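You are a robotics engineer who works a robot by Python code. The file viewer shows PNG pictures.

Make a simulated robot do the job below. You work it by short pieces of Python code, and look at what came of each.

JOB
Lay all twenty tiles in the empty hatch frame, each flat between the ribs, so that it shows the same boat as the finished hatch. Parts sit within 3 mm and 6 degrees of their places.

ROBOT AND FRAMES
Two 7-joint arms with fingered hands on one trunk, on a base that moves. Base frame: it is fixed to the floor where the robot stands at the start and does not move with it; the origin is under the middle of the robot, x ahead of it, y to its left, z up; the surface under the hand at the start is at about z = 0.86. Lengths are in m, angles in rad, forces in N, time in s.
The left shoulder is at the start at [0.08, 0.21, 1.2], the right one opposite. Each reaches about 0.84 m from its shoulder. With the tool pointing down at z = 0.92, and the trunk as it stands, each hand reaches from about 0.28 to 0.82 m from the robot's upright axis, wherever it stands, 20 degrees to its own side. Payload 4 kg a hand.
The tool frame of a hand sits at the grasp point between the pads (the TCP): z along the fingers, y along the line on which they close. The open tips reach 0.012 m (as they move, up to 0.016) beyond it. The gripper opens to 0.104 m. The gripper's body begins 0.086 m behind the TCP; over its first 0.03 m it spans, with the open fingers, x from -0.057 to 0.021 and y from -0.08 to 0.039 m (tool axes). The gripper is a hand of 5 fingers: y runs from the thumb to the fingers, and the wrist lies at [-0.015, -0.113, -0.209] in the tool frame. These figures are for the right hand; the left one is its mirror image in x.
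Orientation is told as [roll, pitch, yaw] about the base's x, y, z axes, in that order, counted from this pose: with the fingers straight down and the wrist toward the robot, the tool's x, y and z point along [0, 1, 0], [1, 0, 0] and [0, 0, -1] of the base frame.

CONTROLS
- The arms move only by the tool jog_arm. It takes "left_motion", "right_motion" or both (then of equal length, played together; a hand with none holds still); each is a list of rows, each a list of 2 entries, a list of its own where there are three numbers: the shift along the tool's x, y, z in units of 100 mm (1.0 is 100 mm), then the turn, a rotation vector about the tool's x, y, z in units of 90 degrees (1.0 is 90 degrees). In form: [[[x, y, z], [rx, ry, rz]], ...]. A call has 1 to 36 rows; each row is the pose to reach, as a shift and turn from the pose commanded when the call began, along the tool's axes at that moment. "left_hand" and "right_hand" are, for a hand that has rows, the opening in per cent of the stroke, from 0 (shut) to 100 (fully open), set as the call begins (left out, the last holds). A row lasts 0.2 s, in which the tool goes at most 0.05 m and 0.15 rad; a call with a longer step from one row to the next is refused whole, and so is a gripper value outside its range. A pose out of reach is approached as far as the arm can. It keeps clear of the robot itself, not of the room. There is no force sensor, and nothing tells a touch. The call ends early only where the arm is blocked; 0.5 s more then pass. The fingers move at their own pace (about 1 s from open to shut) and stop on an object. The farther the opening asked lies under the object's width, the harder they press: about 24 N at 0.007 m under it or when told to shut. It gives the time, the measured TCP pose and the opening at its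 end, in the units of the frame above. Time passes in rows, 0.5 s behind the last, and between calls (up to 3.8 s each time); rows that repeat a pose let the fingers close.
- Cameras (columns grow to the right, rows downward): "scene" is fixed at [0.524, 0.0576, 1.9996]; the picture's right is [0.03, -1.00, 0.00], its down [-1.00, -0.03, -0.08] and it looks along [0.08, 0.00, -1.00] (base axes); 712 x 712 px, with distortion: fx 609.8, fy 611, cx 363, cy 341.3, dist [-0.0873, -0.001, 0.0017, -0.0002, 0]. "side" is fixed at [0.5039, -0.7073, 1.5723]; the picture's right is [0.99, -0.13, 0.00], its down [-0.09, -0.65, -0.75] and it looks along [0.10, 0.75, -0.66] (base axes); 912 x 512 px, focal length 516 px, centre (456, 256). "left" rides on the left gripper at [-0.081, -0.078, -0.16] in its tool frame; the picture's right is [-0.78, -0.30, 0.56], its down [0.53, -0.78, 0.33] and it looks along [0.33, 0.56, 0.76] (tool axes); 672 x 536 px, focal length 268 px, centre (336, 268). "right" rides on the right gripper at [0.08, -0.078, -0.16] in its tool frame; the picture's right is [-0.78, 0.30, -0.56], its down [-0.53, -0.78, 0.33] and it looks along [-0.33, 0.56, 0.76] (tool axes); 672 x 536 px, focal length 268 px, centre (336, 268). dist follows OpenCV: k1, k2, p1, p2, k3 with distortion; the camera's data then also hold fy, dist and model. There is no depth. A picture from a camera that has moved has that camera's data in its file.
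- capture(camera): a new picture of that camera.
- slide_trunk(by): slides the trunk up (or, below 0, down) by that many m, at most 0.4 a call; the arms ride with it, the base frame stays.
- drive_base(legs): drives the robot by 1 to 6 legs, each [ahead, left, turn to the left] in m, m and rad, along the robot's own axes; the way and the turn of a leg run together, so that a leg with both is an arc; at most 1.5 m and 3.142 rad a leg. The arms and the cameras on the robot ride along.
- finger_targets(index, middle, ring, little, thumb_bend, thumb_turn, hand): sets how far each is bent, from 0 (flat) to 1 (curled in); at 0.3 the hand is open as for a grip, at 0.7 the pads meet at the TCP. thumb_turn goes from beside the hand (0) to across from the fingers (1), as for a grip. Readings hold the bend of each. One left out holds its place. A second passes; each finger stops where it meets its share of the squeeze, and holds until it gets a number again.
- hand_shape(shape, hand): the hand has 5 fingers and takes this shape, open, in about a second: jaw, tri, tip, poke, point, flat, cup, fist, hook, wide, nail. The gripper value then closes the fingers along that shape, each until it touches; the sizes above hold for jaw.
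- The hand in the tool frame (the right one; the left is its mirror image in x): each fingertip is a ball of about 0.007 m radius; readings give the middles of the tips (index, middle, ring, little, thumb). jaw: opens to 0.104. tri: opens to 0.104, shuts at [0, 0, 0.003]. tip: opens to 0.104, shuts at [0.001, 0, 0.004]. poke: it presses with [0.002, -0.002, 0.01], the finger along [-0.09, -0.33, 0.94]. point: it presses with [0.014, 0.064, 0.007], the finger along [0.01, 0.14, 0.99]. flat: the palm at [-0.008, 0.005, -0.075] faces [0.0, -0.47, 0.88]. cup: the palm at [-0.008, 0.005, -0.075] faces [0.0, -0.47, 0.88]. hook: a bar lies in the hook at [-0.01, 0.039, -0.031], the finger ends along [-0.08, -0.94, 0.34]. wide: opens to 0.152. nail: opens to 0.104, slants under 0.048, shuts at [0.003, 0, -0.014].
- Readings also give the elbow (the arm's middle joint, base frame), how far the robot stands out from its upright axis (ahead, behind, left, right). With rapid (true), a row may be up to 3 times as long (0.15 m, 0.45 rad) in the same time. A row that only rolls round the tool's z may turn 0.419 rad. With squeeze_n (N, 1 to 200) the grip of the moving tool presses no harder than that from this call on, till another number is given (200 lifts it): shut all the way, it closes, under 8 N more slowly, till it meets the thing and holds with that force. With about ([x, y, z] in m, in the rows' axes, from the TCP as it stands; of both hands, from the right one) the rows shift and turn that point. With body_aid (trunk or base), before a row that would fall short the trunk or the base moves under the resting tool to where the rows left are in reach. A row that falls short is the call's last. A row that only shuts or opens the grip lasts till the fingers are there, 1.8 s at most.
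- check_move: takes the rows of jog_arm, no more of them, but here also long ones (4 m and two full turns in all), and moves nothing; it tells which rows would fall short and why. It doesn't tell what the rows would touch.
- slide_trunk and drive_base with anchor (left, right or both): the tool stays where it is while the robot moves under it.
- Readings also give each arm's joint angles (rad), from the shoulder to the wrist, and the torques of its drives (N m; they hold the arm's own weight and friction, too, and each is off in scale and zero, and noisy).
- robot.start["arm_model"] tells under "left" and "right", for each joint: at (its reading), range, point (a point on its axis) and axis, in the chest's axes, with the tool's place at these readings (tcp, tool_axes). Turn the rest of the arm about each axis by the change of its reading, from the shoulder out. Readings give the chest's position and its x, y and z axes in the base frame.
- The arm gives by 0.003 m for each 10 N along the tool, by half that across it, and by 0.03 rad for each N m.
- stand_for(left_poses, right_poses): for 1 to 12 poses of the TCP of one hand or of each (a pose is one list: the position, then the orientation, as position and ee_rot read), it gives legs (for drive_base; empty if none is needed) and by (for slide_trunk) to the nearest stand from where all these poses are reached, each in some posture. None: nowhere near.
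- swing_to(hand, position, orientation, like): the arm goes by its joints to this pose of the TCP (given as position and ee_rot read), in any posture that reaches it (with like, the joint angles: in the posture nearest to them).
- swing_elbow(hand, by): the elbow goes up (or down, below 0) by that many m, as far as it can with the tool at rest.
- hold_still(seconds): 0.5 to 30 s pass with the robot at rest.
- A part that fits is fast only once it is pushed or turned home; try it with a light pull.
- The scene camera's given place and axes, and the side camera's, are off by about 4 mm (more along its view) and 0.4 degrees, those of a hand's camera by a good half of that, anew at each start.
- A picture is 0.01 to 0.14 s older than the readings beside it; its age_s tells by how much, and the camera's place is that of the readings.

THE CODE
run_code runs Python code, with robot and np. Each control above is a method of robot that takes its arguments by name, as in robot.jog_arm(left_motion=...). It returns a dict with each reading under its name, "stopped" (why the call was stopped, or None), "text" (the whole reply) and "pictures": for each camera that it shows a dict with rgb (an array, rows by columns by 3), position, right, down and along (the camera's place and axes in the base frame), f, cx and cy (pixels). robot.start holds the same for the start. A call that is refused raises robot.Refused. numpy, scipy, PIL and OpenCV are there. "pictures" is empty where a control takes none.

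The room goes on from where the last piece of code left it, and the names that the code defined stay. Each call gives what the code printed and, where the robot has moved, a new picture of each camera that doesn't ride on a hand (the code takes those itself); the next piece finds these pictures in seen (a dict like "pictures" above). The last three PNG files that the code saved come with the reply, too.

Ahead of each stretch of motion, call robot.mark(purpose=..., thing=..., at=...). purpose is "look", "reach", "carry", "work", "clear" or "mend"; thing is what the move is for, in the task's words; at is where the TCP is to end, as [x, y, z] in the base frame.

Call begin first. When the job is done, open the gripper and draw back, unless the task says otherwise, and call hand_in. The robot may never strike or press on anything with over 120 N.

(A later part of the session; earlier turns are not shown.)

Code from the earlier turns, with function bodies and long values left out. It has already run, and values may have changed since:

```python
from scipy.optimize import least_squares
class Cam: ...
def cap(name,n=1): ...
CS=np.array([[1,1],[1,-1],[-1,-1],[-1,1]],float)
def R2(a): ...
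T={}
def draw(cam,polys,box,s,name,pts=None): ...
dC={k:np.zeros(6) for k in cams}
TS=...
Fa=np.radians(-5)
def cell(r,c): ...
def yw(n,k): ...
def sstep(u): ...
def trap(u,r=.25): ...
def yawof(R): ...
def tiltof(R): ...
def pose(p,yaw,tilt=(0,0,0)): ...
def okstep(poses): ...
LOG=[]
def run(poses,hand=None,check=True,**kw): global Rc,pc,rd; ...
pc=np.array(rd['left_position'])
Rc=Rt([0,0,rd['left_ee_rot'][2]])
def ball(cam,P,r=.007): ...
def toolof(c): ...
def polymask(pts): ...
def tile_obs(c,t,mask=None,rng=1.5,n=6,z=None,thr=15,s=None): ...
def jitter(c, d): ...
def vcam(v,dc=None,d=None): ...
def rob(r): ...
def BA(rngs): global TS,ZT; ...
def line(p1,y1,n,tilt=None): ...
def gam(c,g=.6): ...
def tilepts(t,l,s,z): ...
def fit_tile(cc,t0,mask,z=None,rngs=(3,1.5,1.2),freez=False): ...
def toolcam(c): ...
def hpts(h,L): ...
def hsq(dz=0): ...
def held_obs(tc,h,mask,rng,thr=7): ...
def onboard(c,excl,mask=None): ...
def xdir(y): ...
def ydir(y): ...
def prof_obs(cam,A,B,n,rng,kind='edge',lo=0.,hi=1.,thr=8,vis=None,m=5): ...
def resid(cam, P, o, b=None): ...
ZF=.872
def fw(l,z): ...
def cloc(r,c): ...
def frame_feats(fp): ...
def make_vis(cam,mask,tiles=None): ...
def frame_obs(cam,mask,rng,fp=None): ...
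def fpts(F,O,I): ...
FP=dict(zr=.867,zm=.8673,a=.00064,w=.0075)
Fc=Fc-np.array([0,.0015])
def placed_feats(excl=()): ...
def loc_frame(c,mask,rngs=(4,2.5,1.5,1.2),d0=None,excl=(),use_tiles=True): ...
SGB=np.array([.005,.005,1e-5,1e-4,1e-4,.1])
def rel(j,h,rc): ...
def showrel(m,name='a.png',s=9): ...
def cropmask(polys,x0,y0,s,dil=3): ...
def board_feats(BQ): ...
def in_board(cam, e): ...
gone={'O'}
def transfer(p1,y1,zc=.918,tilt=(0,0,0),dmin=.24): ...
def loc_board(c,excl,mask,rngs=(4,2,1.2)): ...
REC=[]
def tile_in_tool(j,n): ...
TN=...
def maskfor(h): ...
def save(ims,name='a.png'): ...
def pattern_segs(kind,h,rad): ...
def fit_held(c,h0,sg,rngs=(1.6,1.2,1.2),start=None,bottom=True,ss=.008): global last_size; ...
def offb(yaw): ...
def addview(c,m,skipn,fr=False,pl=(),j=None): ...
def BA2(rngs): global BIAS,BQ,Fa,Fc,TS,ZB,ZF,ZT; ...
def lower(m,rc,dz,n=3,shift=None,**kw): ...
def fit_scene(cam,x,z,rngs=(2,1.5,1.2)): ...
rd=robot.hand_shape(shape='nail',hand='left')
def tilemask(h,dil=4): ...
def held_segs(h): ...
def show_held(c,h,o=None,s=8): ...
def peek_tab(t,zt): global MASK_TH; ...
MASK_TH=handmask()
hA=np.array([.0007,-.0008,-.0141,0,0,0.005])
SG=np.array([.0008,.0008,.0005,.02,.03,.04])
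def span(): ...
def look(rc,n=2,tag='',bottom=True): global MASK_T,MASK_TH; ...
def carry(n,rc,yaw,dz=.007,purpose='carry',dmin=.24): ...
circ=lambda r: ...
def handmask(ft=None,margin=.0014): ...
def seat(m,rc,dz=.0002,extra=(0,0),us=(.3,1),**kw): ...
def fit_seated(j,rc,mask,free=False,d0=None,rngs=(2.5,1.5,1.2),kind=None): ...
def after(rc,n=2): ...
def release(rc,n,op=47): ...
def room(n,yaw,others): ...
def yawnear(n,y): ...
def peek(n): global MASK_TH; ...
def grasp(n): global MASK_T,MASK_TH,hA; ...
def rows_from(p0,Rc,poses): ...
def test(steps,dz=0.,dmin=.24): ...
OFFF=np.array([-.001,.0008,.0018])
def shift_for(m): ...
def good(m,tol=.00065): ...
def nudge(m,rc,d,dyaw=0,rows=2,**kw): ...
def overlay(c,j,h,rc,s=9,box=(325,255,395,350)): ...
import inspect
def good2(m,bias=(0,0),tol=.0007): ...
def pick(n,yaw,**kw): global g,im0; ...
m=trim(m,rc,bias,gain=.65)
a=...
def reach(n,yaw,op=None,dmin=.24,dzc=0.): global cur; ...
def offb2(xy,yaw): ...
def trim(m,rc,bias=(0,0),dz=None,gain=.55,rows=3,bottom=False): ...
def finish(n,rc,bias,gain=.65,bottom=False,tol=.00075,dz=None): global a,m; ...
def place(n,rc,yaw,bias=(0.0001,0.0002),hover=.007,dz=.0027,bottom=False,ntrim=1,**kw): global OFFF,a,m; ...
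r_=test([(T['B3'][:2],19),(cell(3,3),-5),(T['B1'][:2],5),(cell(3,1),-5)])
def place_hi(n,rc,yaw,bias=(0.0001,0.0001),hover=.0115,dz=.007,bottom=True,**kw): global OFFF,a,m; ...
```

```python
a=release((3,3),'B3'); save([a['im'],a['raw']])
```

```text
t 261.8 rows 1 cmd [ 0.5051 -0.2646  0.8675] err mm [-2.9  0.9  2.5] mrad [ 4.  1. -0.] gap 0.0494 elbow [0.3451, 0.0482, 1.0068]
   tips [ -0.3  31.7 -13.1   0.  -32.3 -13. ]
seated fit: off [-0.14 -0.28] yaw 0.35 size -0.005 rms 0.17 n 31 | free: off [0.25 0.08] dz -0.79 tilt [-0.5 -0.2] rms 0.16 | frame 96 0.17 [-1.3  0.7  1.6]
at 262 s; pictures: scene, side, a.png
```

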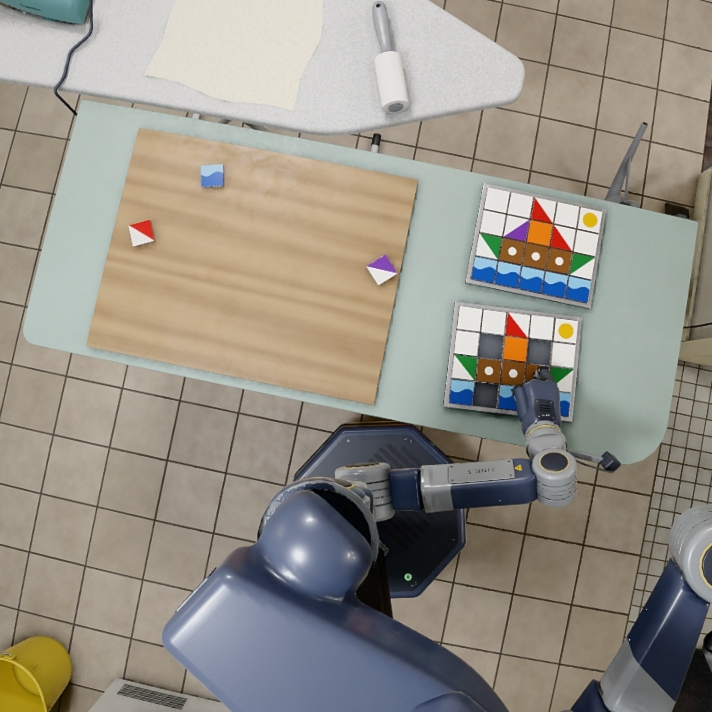

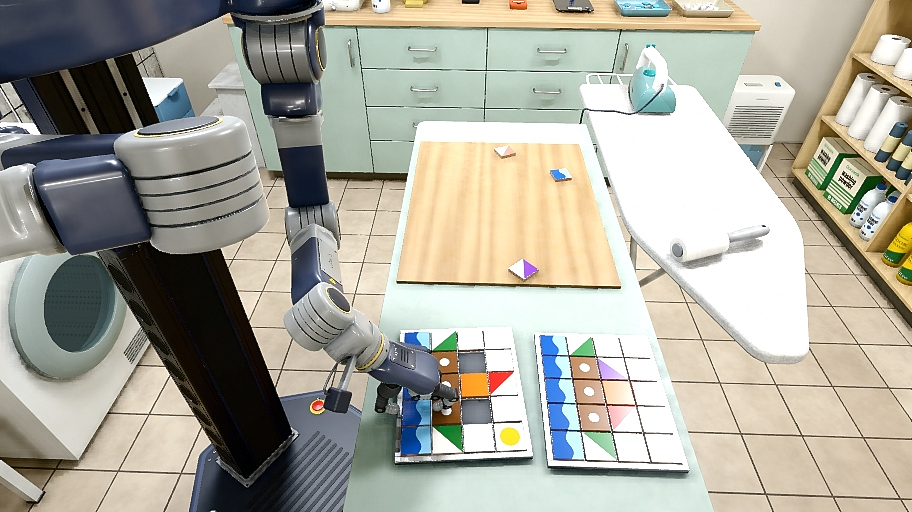

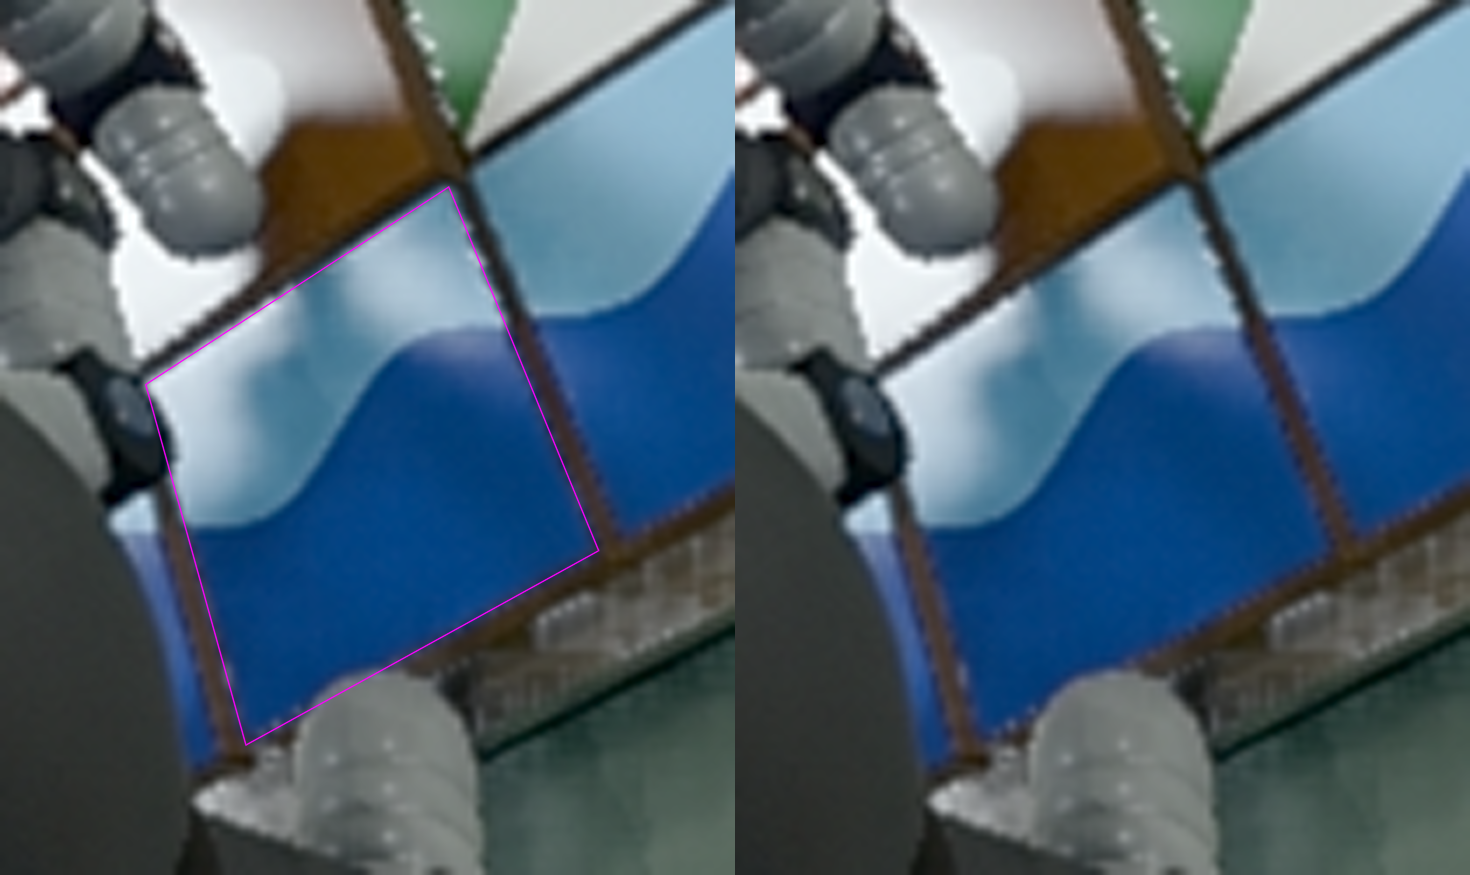

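```python
r_=test([(T['B1'][:2],5),(cell(3,1),-5),(T['P'][:2],124),(cell(1,1),-5)]); print(r_)
r_=test([(T['B1'][:2],5),(cell(3,1),-5)]); print(r_)
if 'every row' in r_: pick('B1',5,dzc=-.0007)
```

```text
every row is in reach
every row is in reach
==  B1 yaw 4.9 room (120, 'R1') offb [1.  3.4 2.1]
t 266.5 rows 22 cmd [0.9118 0.3558 0.8573] err mm [-1.6  1.4  5. ] mrad [3. 4. 1.] gap 0.0484 elbow [0.5853, 0.1516, 1.1165]
    [1.009, 0.953, 0.89, 0.588, -0.213, -0.897, -0.874] [ -0.9  32.  -14.5  -1.2 -32.4 -13.9]
at B1 tile in tool [  0.6   0.5 -12.8  -2.   -1.   -2.6] true-cmd [0.3 1.3 4.8] n 6 0.40 d [ 0.9  0.1 -0.1  0.1  0.1 -0.5]
t 267.4 rows 2 cmd [0.9118 0.3558 0.8573] err mm [0.9 3.7 3.9] mrad [ 1.  0. -0.] gap 0.0405 elbow [0.5853, 0.1516, 1.1165]
gripped: before [ -1.1  -0.6 -14.5   0.3  -1.3  -1.5] now [ -1.3  -1.7 -14.5   0.3  -1.3  29. ] size -0.004 rms 0.07 n 13 true-cmd [1.3 3.  3.1] tips [ -1.2  27.  -14.1  -1.5 -27.9 -15.3] span 54.9
grip ok True
at 267 s; pictures: scene, side, a.png
```

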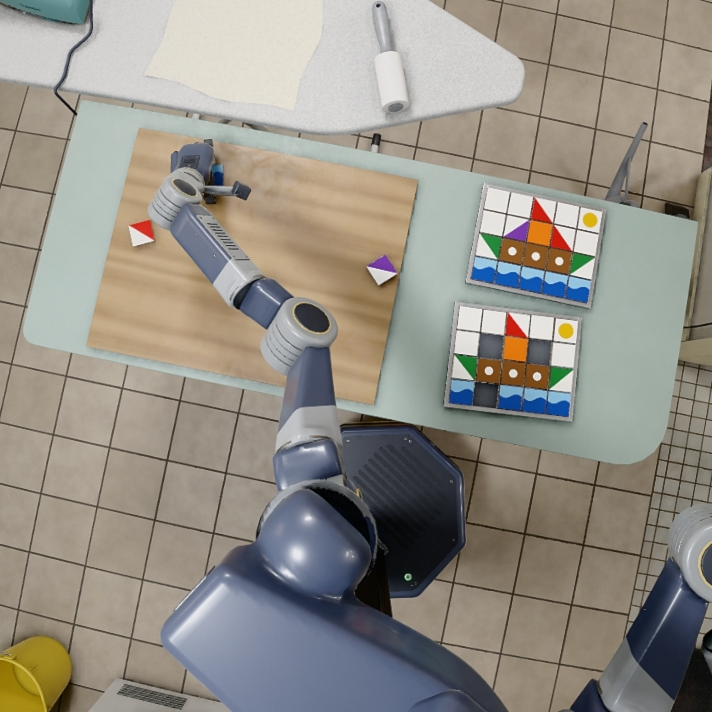

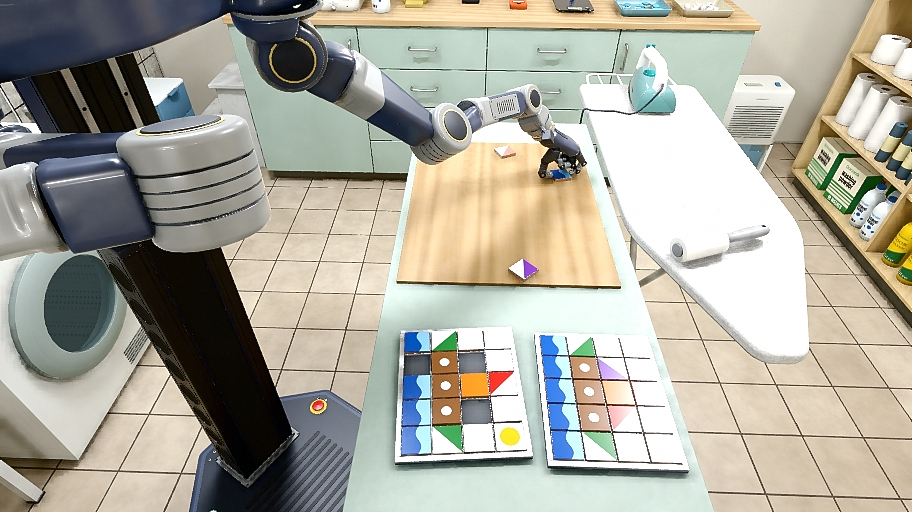

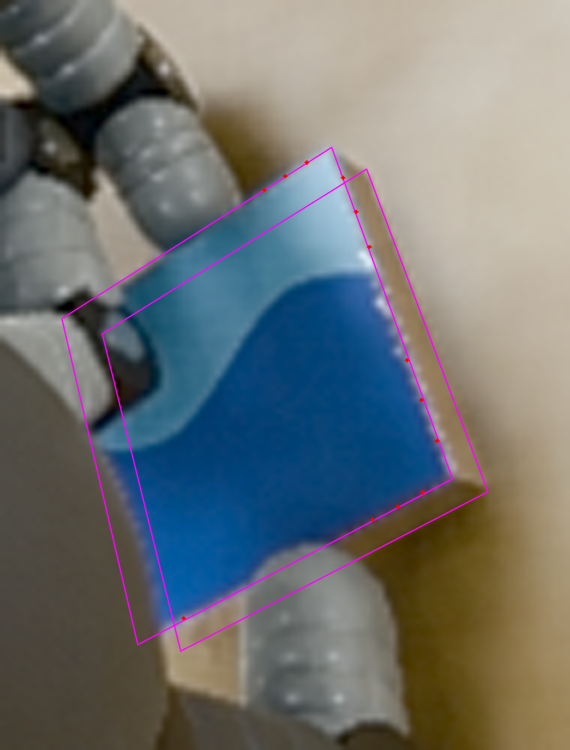

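```python
hA[1]=-.0008; hA[5]=.02; hA[0]-=.0004; hA[2]=-.0143
place_hi('B1',(3,1),-5,dz=.0073)
```

```text
t 271.8 rows 20 cmd [ 0.5115 -0.174   0.8721] err mm [-2.5  1.8  1.2] mrad [5. 4. 2.] gap 0.0375 elbow [0.3556, 0.1356, 1.0033]
   span 52.8 [-0.901, -0.051, 0.204, 1.833, -0.618, -1.616, 1.272] [ -2.   25.6 -13.4  -1.5 -27.2 -14.3]
 held [ -1.1  -1.  -14.5 -13.7 -11.9 -12.2] size 0.004 rms 0.25 n 14 | frame n 166 mad 0.25 true-cmd [-0.9 -0.1  1.4] | off [-1.02 -0.01] dz 11.9 yaw 1.96 tilt [-0.3 -0.8]
t 272.6 rows 3 cmd [ 0.5126 -0.1741  0.8672] err mm [-2.3  0.4  3.4] mrad [-2.  4.  3.] gap 0.0375 elbow [0.354, 0.1419, 1.0009]
 held [ -1.2  -1.1 -14.3  -4.3   1.9 -16.3] size -0.001 rms 0.16 n 12 | frame n 156 mad 0.20 true-cmd [0.4 0.5 2.9] | off [1.15 0.87] dz 8.4 yaw 0.32 tilt [ 0.2 -0.1]
   asked [ 1.2 -0.1 -4.9] got [ 2.4  0.5 -3.4] [-0.895, -0.07, 0.209, 1.836, -0.602, -1.574, 1.25]
good False
at 273 s; pictures: scene, side, a.png
```

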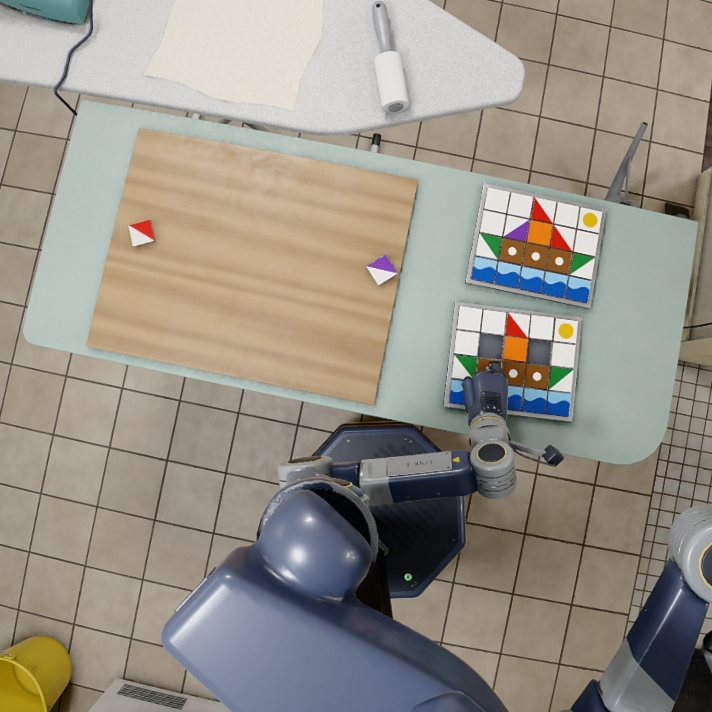

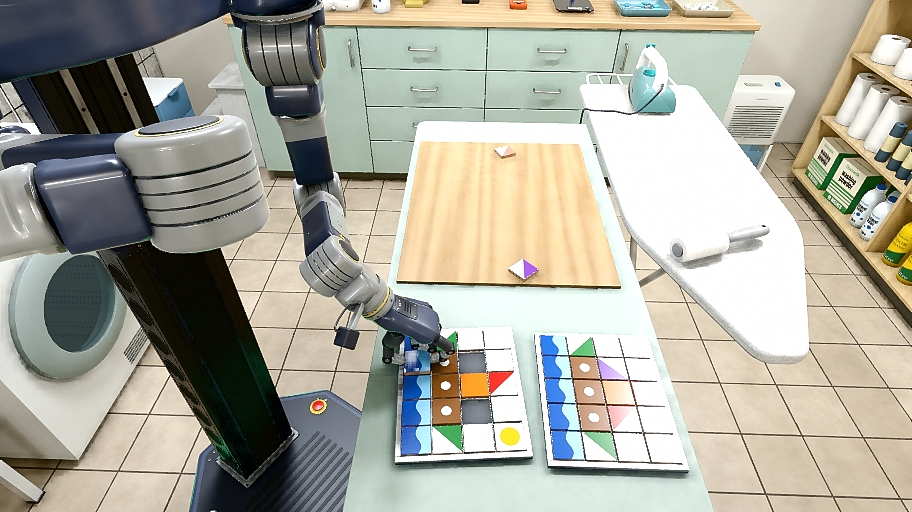

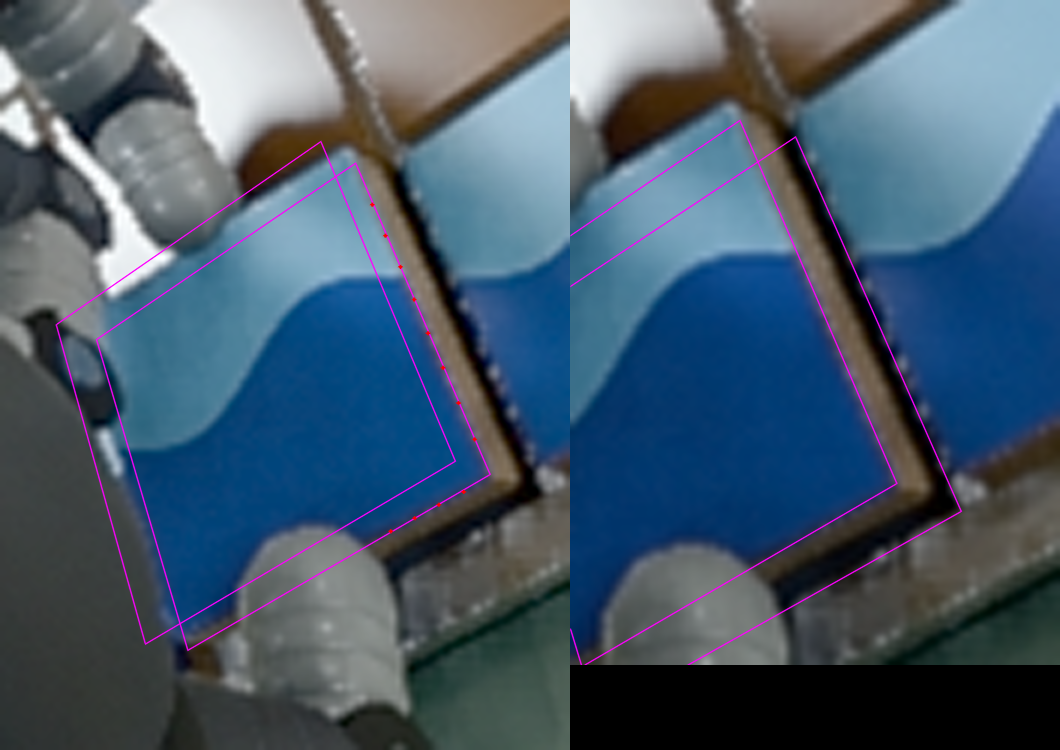

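```python
print(SG,SGB)
c=cap('left',3)[0]
res=[]
for x0 in (-.0045,-.0055):
    for z0 in (-.0143,-.012):
        h0=np.array([x0,-.001,z0,0,0,0.01])
        h,o,r=fit_held(c,h0,np.array([.003,.002,.002,.08,.1,.08]),rngs=(3,2.,1.4,1.2),bottom=True)
        print((h*1000).round(1),'size %.3f rms %.2f n %d'%(last_size,r.std(),len(o))); res.append((r.std(),h,o))
res.sort(key=lambda t:t[0]-len(t[2])*.01)
save([show_held(c,res[0][1],res[0][2],7),draw(gam(c,.7),[],(290,245,395,370),7,None)])
print(np.array(rd['left_fingertips'])[[0,4]]*1000)
```

```text
[0.0008 0.0008 0.0005 0.02   0.03   0.04  ] [0.005  0.005  0.     0.0001 0.0001 0.1   ]
[ -3.1  -2.4 -12.3 -78.6  39.9   5. ] size -0.004 rms 0.18 n 31
[ -5.1  -1.8 -11.  -85.6  43.1   7.7] size -0.001 rms 0.25 n 31
[ -5.6  -2.5 -12.5 -67.2  50.1   1.8] size -0.002 rms 0.29 n 31
[ -5.2  -1.8 -11.1 -84.6  43.3   7.4] size -0.001 rms 0.25 n 31
[[ -2.   25.6 -13.4]
 [ -1.5 -27.2 -14.3]]
at 273 s; pictures: a.png
```

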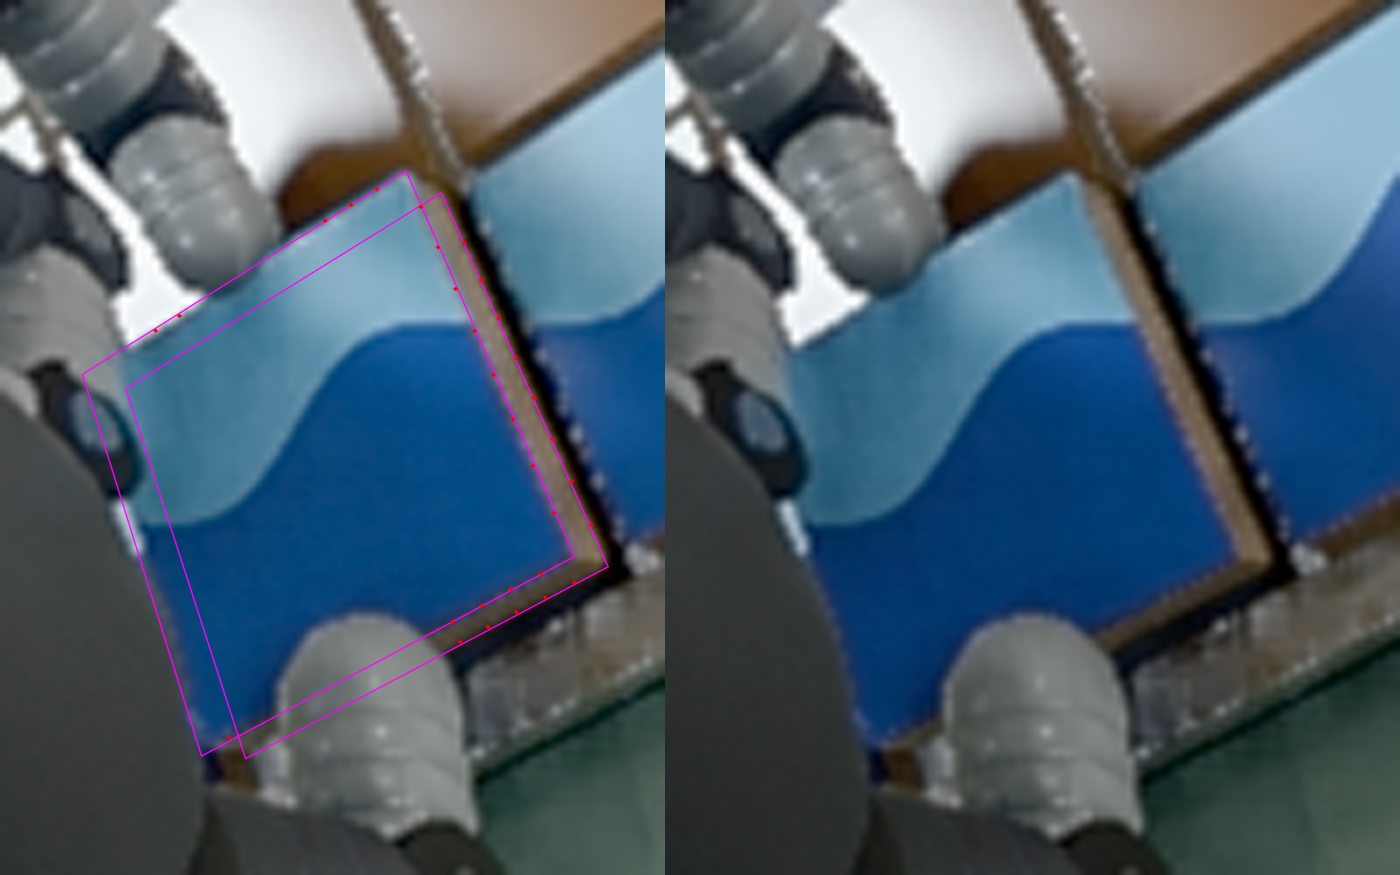

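```python
print([m_ for m_ in dir(c) if not m_.startswith('_')])
s_=cap('side',4)[0]
save([draw(gam(s_,.8),[],(378,322,458,392),12,None)],'c.png')
```

```text
['R', 'back', 'copy', 'cx', 'cy', 'd', 'dis', 'fx', 'fy', 'moved', 'p', 'proj', 'ray', 'rgb']
at 273 s; pictures: c.png
```

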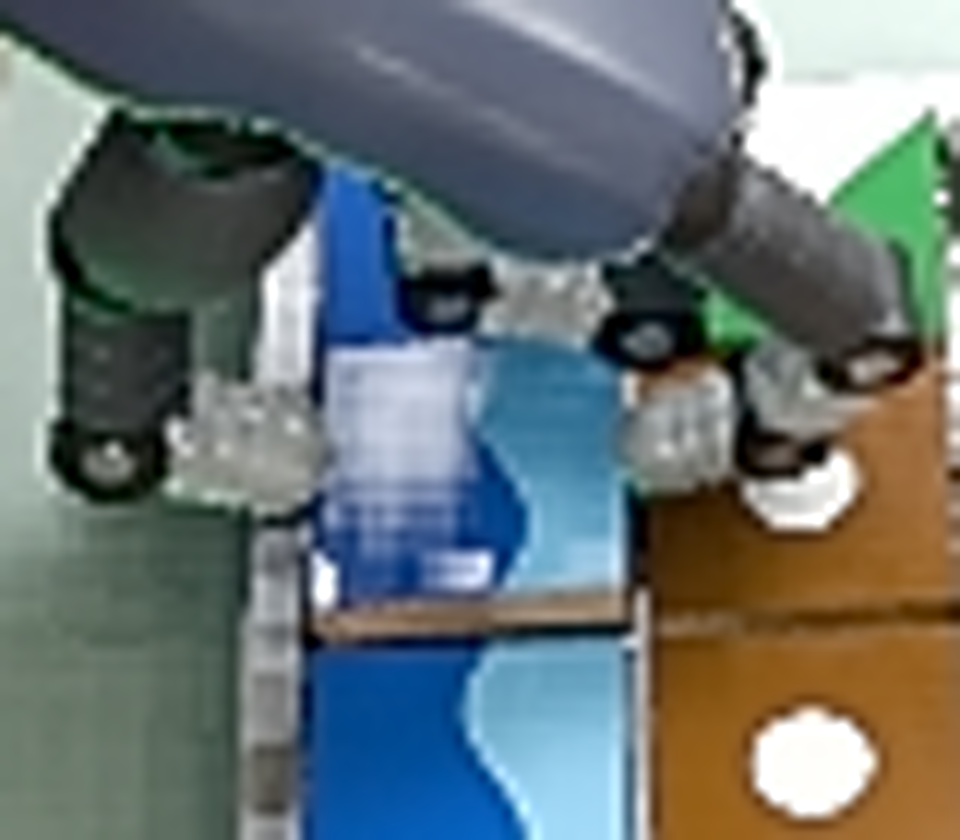

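```python
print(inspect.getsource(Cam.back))
looks=[r for r in REC if r[0]=='look']; cB3=looks[-3][2]
hB3=np.array([-2.9,-.5,-13.7,7.4,-1.2,10.6])/1000
def wave_obs(c,h,pts,rng):
    tc=toolcam(c); vis=make_vis(tc,MASK_TH,[]); O=[];L=[]
    for a_,b_ in zip(pts[:-1],pts[1:]):
        A,B=hpts(h,np.array([a_,b_])); o=prof_obs(tc,A,B,1,rng,thr=8,vis=vis)
        if len(o): O.append(o[0]); L.append((a_+b_)/2)
    return np.array(O),np.array(L)
xs=np.linspace(-.019,.017,19)
def wv(p): return np.c_[xs,p[0]+p[1]*np.sin(2*np.pi*xs/p[3]+p[2]),0*xs]
p=np.array([.003,-.004,0,TS])
for rng in (5,2.5,1.5):
    O,L=wave_obs(cB3,hB3,wv(p),rng)
    f=lambda q:rob(resid(toolcam(cB3),hpts(hB3,np.c_[L[:,0],q[0]+q[1]*np.sin(2*np.pi*L[:,0]/q[3]+q[2]),0*L[:,0]]),O)/.25)
    s=least_squares(f,p,x_scale=[1e-3,1e-3,.1,1e-3]); p=s.x; print(p,len(O),(s.fun*.25).std())
PW=p.copy()
# joint fit
def fit_tipped(c,h0,side=None,j=None,ss=.004,ymid=-.0009):
    tc=toolcam(c); x=np.r_[h0,0.]; vis=make_vis(tc,MASK_TH,[])
    for rng in (1.8,1.3,1.2):
        O=[];L=[];W=[]
        for a_,b_,n,w in held_segs(x):
            A,B=hpts(x[:6],np.array([a_,b_])); o=prof_obs(tc,A,B,n,rng,thr=6,vis=vis); O.append(o); L.append(a_+(b_-a_)*o[:,:1]); W.append(w*np.minimum(1,o[:,6]/25))
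        o,l=wave_obs(c,x[:6],wv(PW),rng+.5); O.append(o); L.append(l); W.append(np.ones(len(o)))
        O=np.vstack(O);L=np.vstack(L);W=np.concatenate(W)
        g_=lambda y:resid(tc,hpts(y[:6],L*[1+y[6],1+y[6],1]),O)
        s=least_squares(lambda y:np.r_[rob(g_(y)/.25)*W*.8,y[6]/ss,(y[1]+.002*-y[3]-ymid)/.0006],x,x_scale=1e-3); x=s.x
    return x,O,g_(x)
x,O,r=fit_tipped(c,res[0][1]); print((x*1000).round(1),r.std(),len(O))
hT=x[:6].copy()
MASK_T=MASK_TH|tilemask(hT); j,inf=loc_frame(c,MASK_T); l,dz,dy,tl=rel(j,hT,(3,1)); print(inf['n'],inf['mad'],l*1000,dz*1000,dy,np.degrees(tl))
p_,R_=toolof(j); top=p_+hpts(hT,hsq())@R_.T; bot=p_+hpts(hT,hsq(.008))@R_.T
print('bottom corners (cell frame mm, over rib)'); print(np.c_[((bot[:,:2]-Fc)@R2(Fa)-cloc(3,1))*1000,(bot[:,2]-FP['zr'])*1000].round(1))
nb=[np.array([fw(cloc(*q)+k*TS/2,ZF) for k in CS]) for q in [(3,2),(2,2)]]
save([show_held(c,hT,O,7),draw(gam(s_.moved(dC['side']),.8),[top,bot]+nb,(395,335,450,405),12,None)])
```

```text
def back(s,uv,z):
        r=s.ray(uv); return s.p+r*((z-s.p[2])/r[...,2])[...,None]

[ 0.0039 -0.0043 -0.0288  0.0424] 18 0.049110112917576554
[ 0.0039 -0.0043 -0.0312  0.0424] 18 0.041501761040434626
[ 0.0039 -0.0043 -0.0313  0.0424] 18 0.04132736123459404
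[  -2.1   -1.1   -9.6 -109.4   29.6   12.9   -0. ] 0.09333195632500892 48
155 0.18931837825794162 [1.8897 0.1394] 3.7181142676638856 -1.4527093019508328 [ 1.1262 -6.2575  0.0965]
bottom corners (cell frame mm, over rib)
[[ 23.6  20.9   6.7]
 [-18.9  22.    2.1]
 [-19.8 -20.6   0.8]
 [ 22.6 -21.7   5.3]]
at 273 s; pictures: a.png
```

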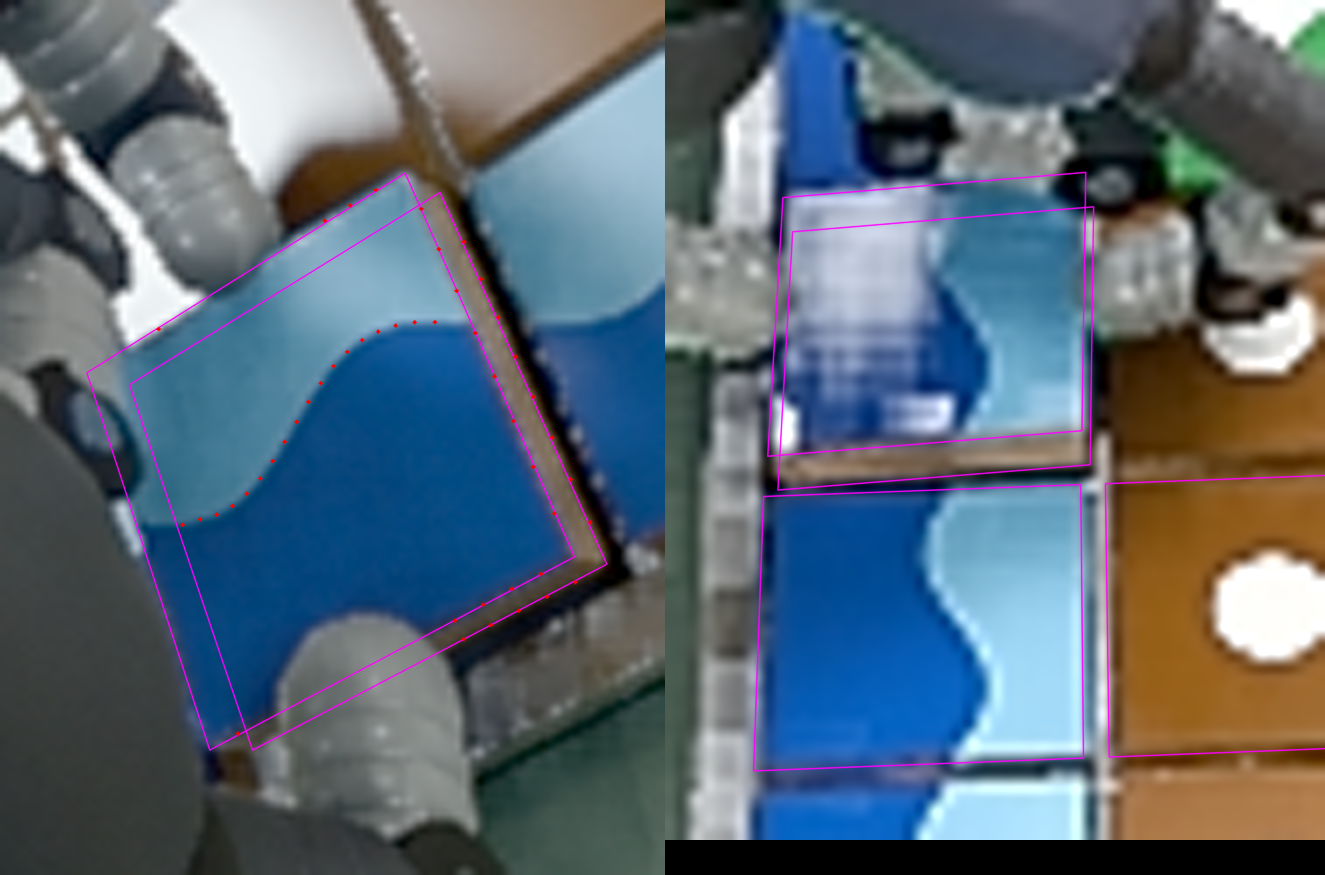

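```python
def look_t(rc,h0):
    global MASK_TH,MASK_T
    MASK_TH=handmask(); c=cap('left',3)[0]; x,O,r=fit_tipped(c,h0); h=x[:6]; MASK_T=MASK_TH|tilemask(h); j,inf=loc_frame(c,MASK_T); l,dz,dy,tl=rel(j,h,rc)
    p_,R_=toolof(j); bot=p_+hpts(h,hsq(.008))@R_.T
    print('held',(x*1000).round(1),'rms %.2f n %d'%(r.std(),len(O)),'frame',inf['n'],'%.2f'%inf['mad'],'true-cmd',((p_-pc)*1000).round(1),'off',(l*1000).round(2),'dz %.1f yaw %.2f'%(dz*1000,dy),np.degrees(tl).round(1))
    print(np.c_[((bot[:,:2]-Fc)@R2(Fa)-cloc(*rc))*1000,(bot[:,2]-FP['zr'])*1000].round(1).tolist())
    return dict(c=c,h=h,o=O,j=j,l=l,dz=dz,dy=dy,tl=tl,inf=inf,im=show_held(c,h,O,6))
rc=(3,1)
robot.mark(purpose='carry',thing=TN['B'],at=(pc+[-.0012,0,.002]).tolist())
d=np.r_[R2(Fa)@np.array([-.0015,0.0]),0]; p0=pc.copy(); y0=yawof(Rc)
run([pose(p0+d*u,y0+1.35*u,tiltof(Rc)) for u in (.6,1,1)],check=False)
m=look_t(rc,hT); save([m['im'],overlay(m['c'],m['j'],m['h'],rc,s=7)])
```

```text
t 273.3 rows 3 cmd [ 0.5111 -0.174   0.8672] err mm [-3.3  0.5  3.4] mrad [-1.  5. -3.] gap 0.0375 elbow [0.3548, 0.142, 1.0015]
held [  -2.1   -1.1   -9.6 -110.    33.2   11.2    0. ] rms 0.27 n 47 frame 159 0.20 true-cmd [-0.5  0.2  1.9] off [-0.45 -0.14] dz 2.6 yaw -0.36 [ 1.4 -6.3  0.1]
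[[20.8, 21.0, 5.6], [-21.6, 21.3, 1.1], [-21.7, -21.3, -0.4], [20.7, -21.6, 4.2]]
at 273 s; pictures: scene, side, a.png
```

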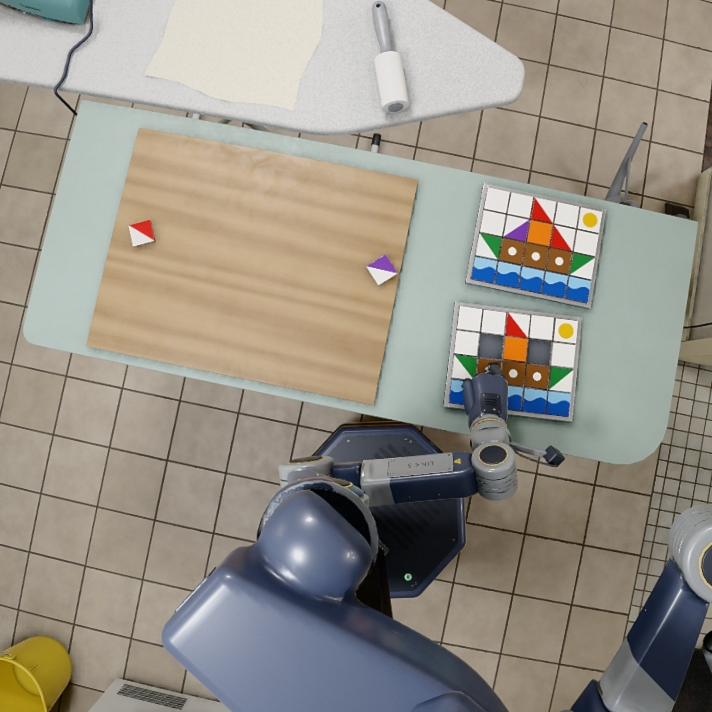

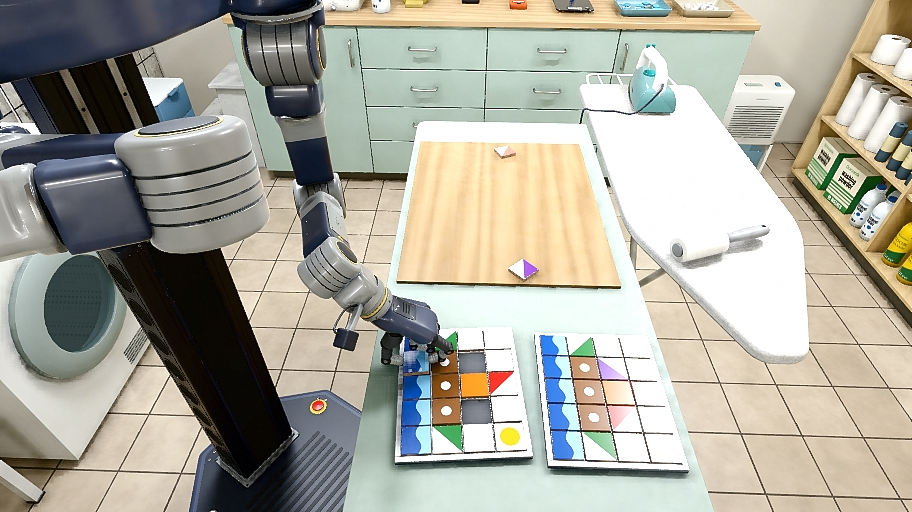

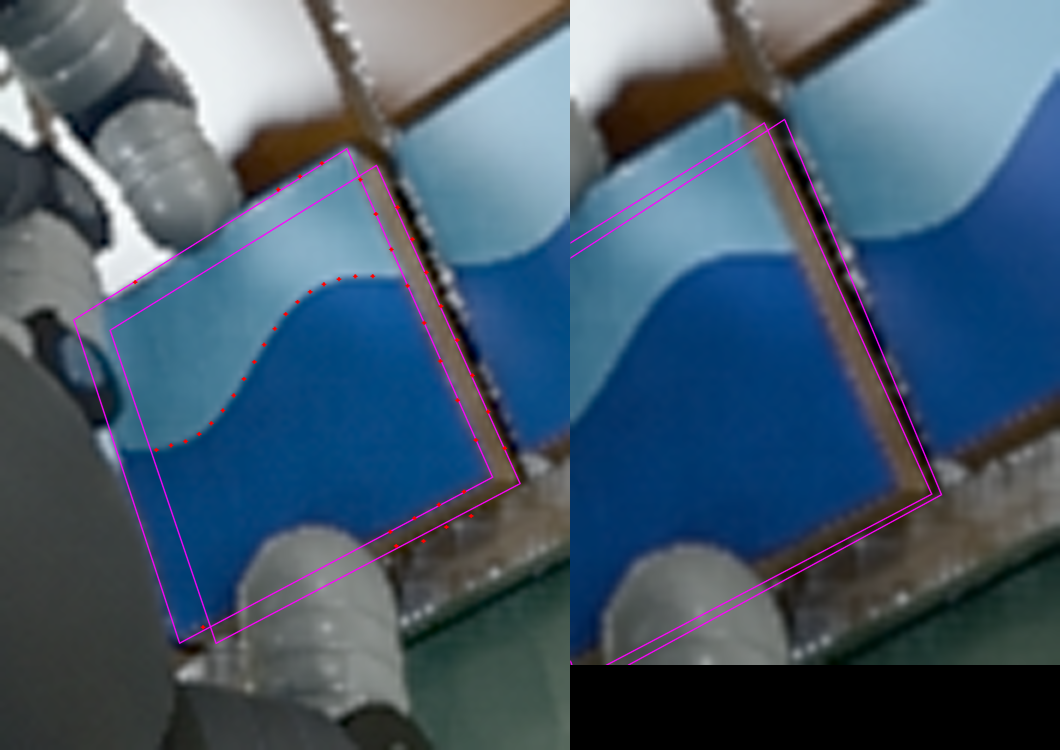

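```python
a=release((3,1),'B1'); save([a['im'],a['raw']])
```

```text
t 274.6 rows 1 cmd [ 0.5111 -0.174   0.8672] err mm [-3.3  0.7  3.5] mrad [-1.  5. -3.] gap 0.0491 elbow [0.3548, 0.142, 1.0015]
   tips [ -1.2  31.2 -12.5  -0.9 -32.5 -14. ]
seated fit: off [-0.39 -0.13] yaw 0.60 size -0.004 rms 0.19 n 31 | free: off [0.1  0.36] dz -1.01 tilt [ 0.  -0.5] rms 0.19 | frame 163 0.20 [-0.6  0.4  2.2]
at 275 s; pictures: scene, side, a.png
```

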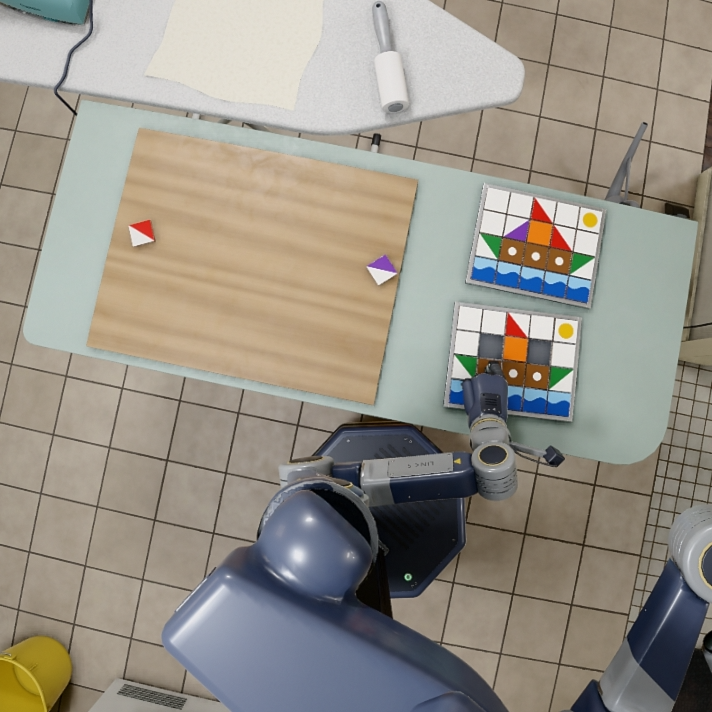

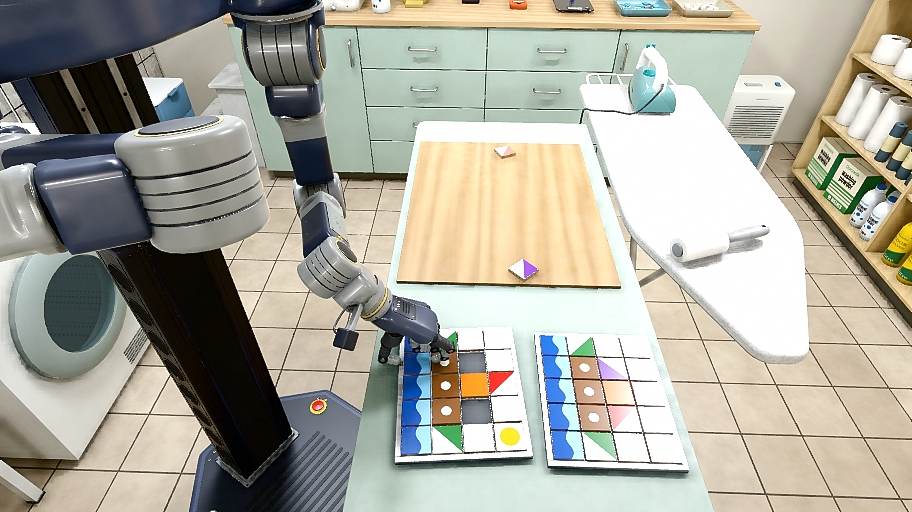

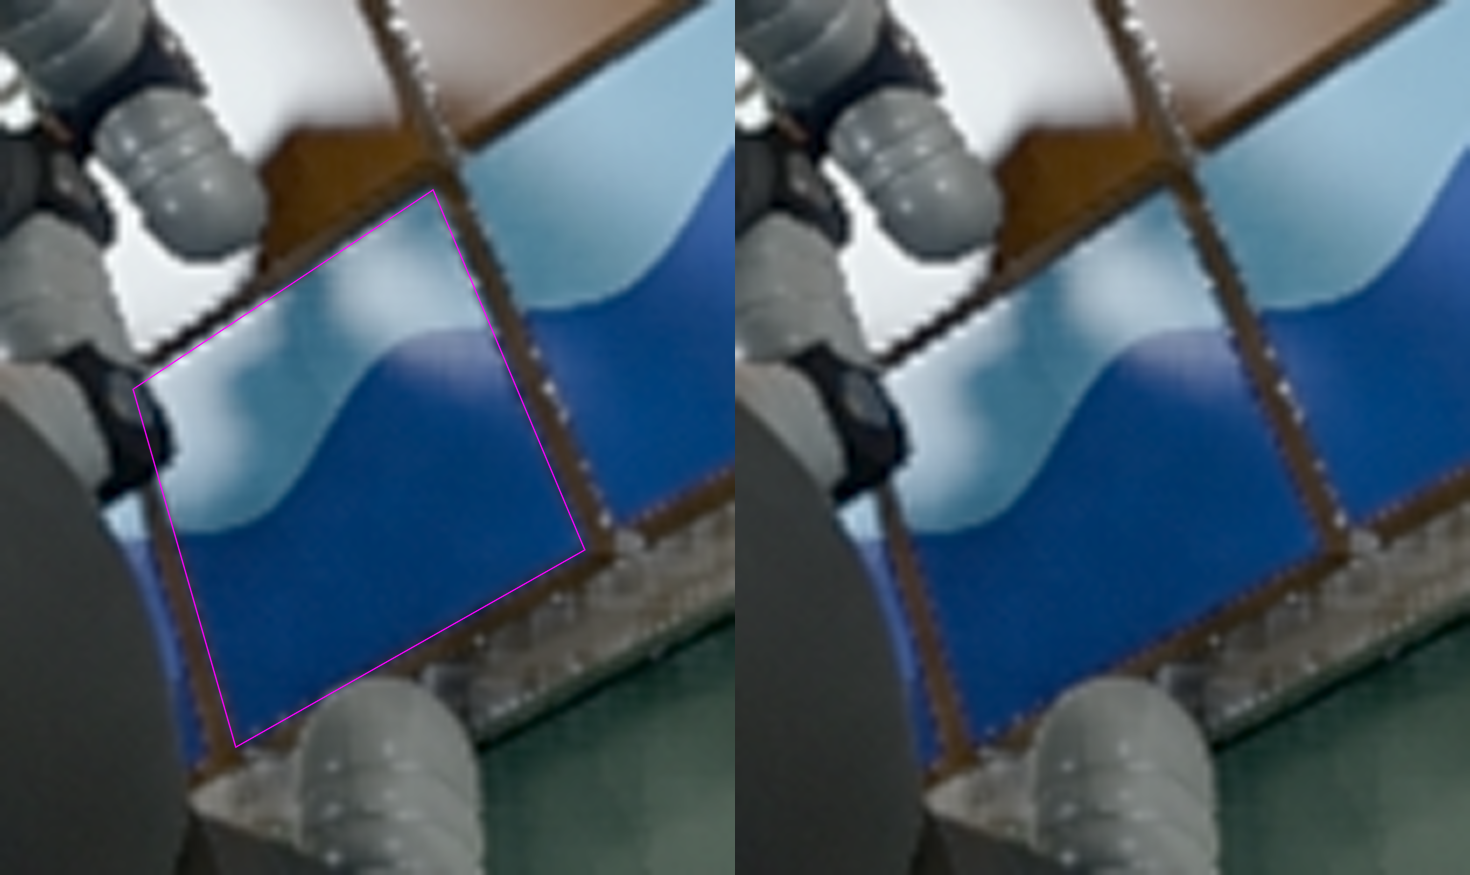

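```python
def grasp(n):
    global hA,MASK_T,MASK_TH
    run([(pc,Rc)]*3,hand=0,squeeze_n=8,check=False); ft=np.array(rd['left_fingertips']); MASK_TH=handmask()
    c=cap('left',2)[0]; j,k,e,d=loc_board(c,{n},MASK_TH|tilemask(np.array([0,0,-.014,0,0,0]),10)); h0=tile_in_tool(j,n)
    h1=h0.copy(); h1[1]=(ft[0,1]+ft[4,1])/2-.0003
    hA,o,r=fit_held(c,h1,SGB,rngs=(2.5,1.5,1.2),bottom=False); gone.add(n)
    print('gripped: before',(h0*1000).round(1),'now',(hA*1000).round(1),'size %.3f rms %.2f n %d'%(last_size,r.std(),len(o)),'true-cmd',((toolof(j)[0]-pc)*1000).round(1),'tips',ft[[0,4]].ravel()*1000,'span %.1f'%(span()*1000))
    REC.append(('grip',len(LOG)-1,c,j))
    return show_held(c,hA,o,6),(.051<span()<.0565 and abs(hA[1])<.004 and hA[2]<ft[[0,4],2].mean()+.0016)
def place_hi(n,rc,yaw,bias=(0.0001,0.0001),hover=.0115,dz=.007,bottom=True,**kw):
    global m,a,OFFF
    OFFF=np.array([-.0006,.0002,.0012]) if -50<yaw<40 else (np.array([-.0018,.0006,.001]) if yaw<0 else np.array([-.0008,0,.002]))
    m=carry(n,rc,yaw,dz=hover,**kw); ims=[m['im']]
    if np.abs(m['l']).max()>.005 or abs(m['dy'])>5 or m['inf']['mad']>.35 or m['inf']['n']<40 or len(m['o'])<22: print('CHECK'); save(ims); return False
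    m['l']=m['l']-np.array(bias)
    m=lower(m,rc,dz,shift=np.array([.0002,.0001,.0003]) if yaw>-50 else np.array([.0004,-.0001,.0004]),bottom=bottom)
    save([m['im'],overlay(m['c'],m['j'],m['h'],rc,s=7)]); print('good',good2(m,bias,.0006))
r_=test([(T['P'][:2],124),(cell(1,1),-5),(T['R1'][:2],106),(cell(1,3),-95)]); print(r_)
if 'every row' in r_: pick('P',124,dzc=-.0002)
```

```text
every row is in reach
==  P yaw 124.4 room (398, 'R1') offb [-1.   2.9  2.1]
t 279.4 rows 22 cmd [0.7387 0.0227 0.8578] err mm [-2.2  1.1  3.7] mrad [ 4. -1. -4.] gap 0.0487 elbow [0.4863, -0.0699, 1.0907]
    [-0.105, 0.827, 1.028, 0.916, -1.203, -1.857, 2.192] [ -0.5  32.  -13.3   0.1 -32.  -13.8]
at P tile in tool [ -2.9  -0.  -13.    3.8   0.8  -3. ] true-cmd [-2.   1.9  4.1] n 22 0.38 d [0.  1.2 0.2 1.2 0.3 1.2]
t 280.5 rows 3 cmd [0.7387 0.0227 0.8578] err mm [-2.2  1.   3.1] mrad [ 6.  4. -2.] gap 0.0407 elbow [0.4872, -0.0712, 1.0885]
gripped: before [ -2.6  -0.6 -14.8   8.1   0.4  -3.3] now [ -2.7  -0.1 -14.8   8.1   0.4   9.7] size 0.001 rms 0.05 n 13 true-cmd [-2.1  2.6  2.4] tips [ -2.   27.3 -15.1  -1.4 -27.2 -15.9] span 54.5
grip ok True
at 281 s; pictures: scene, side, a.png
```

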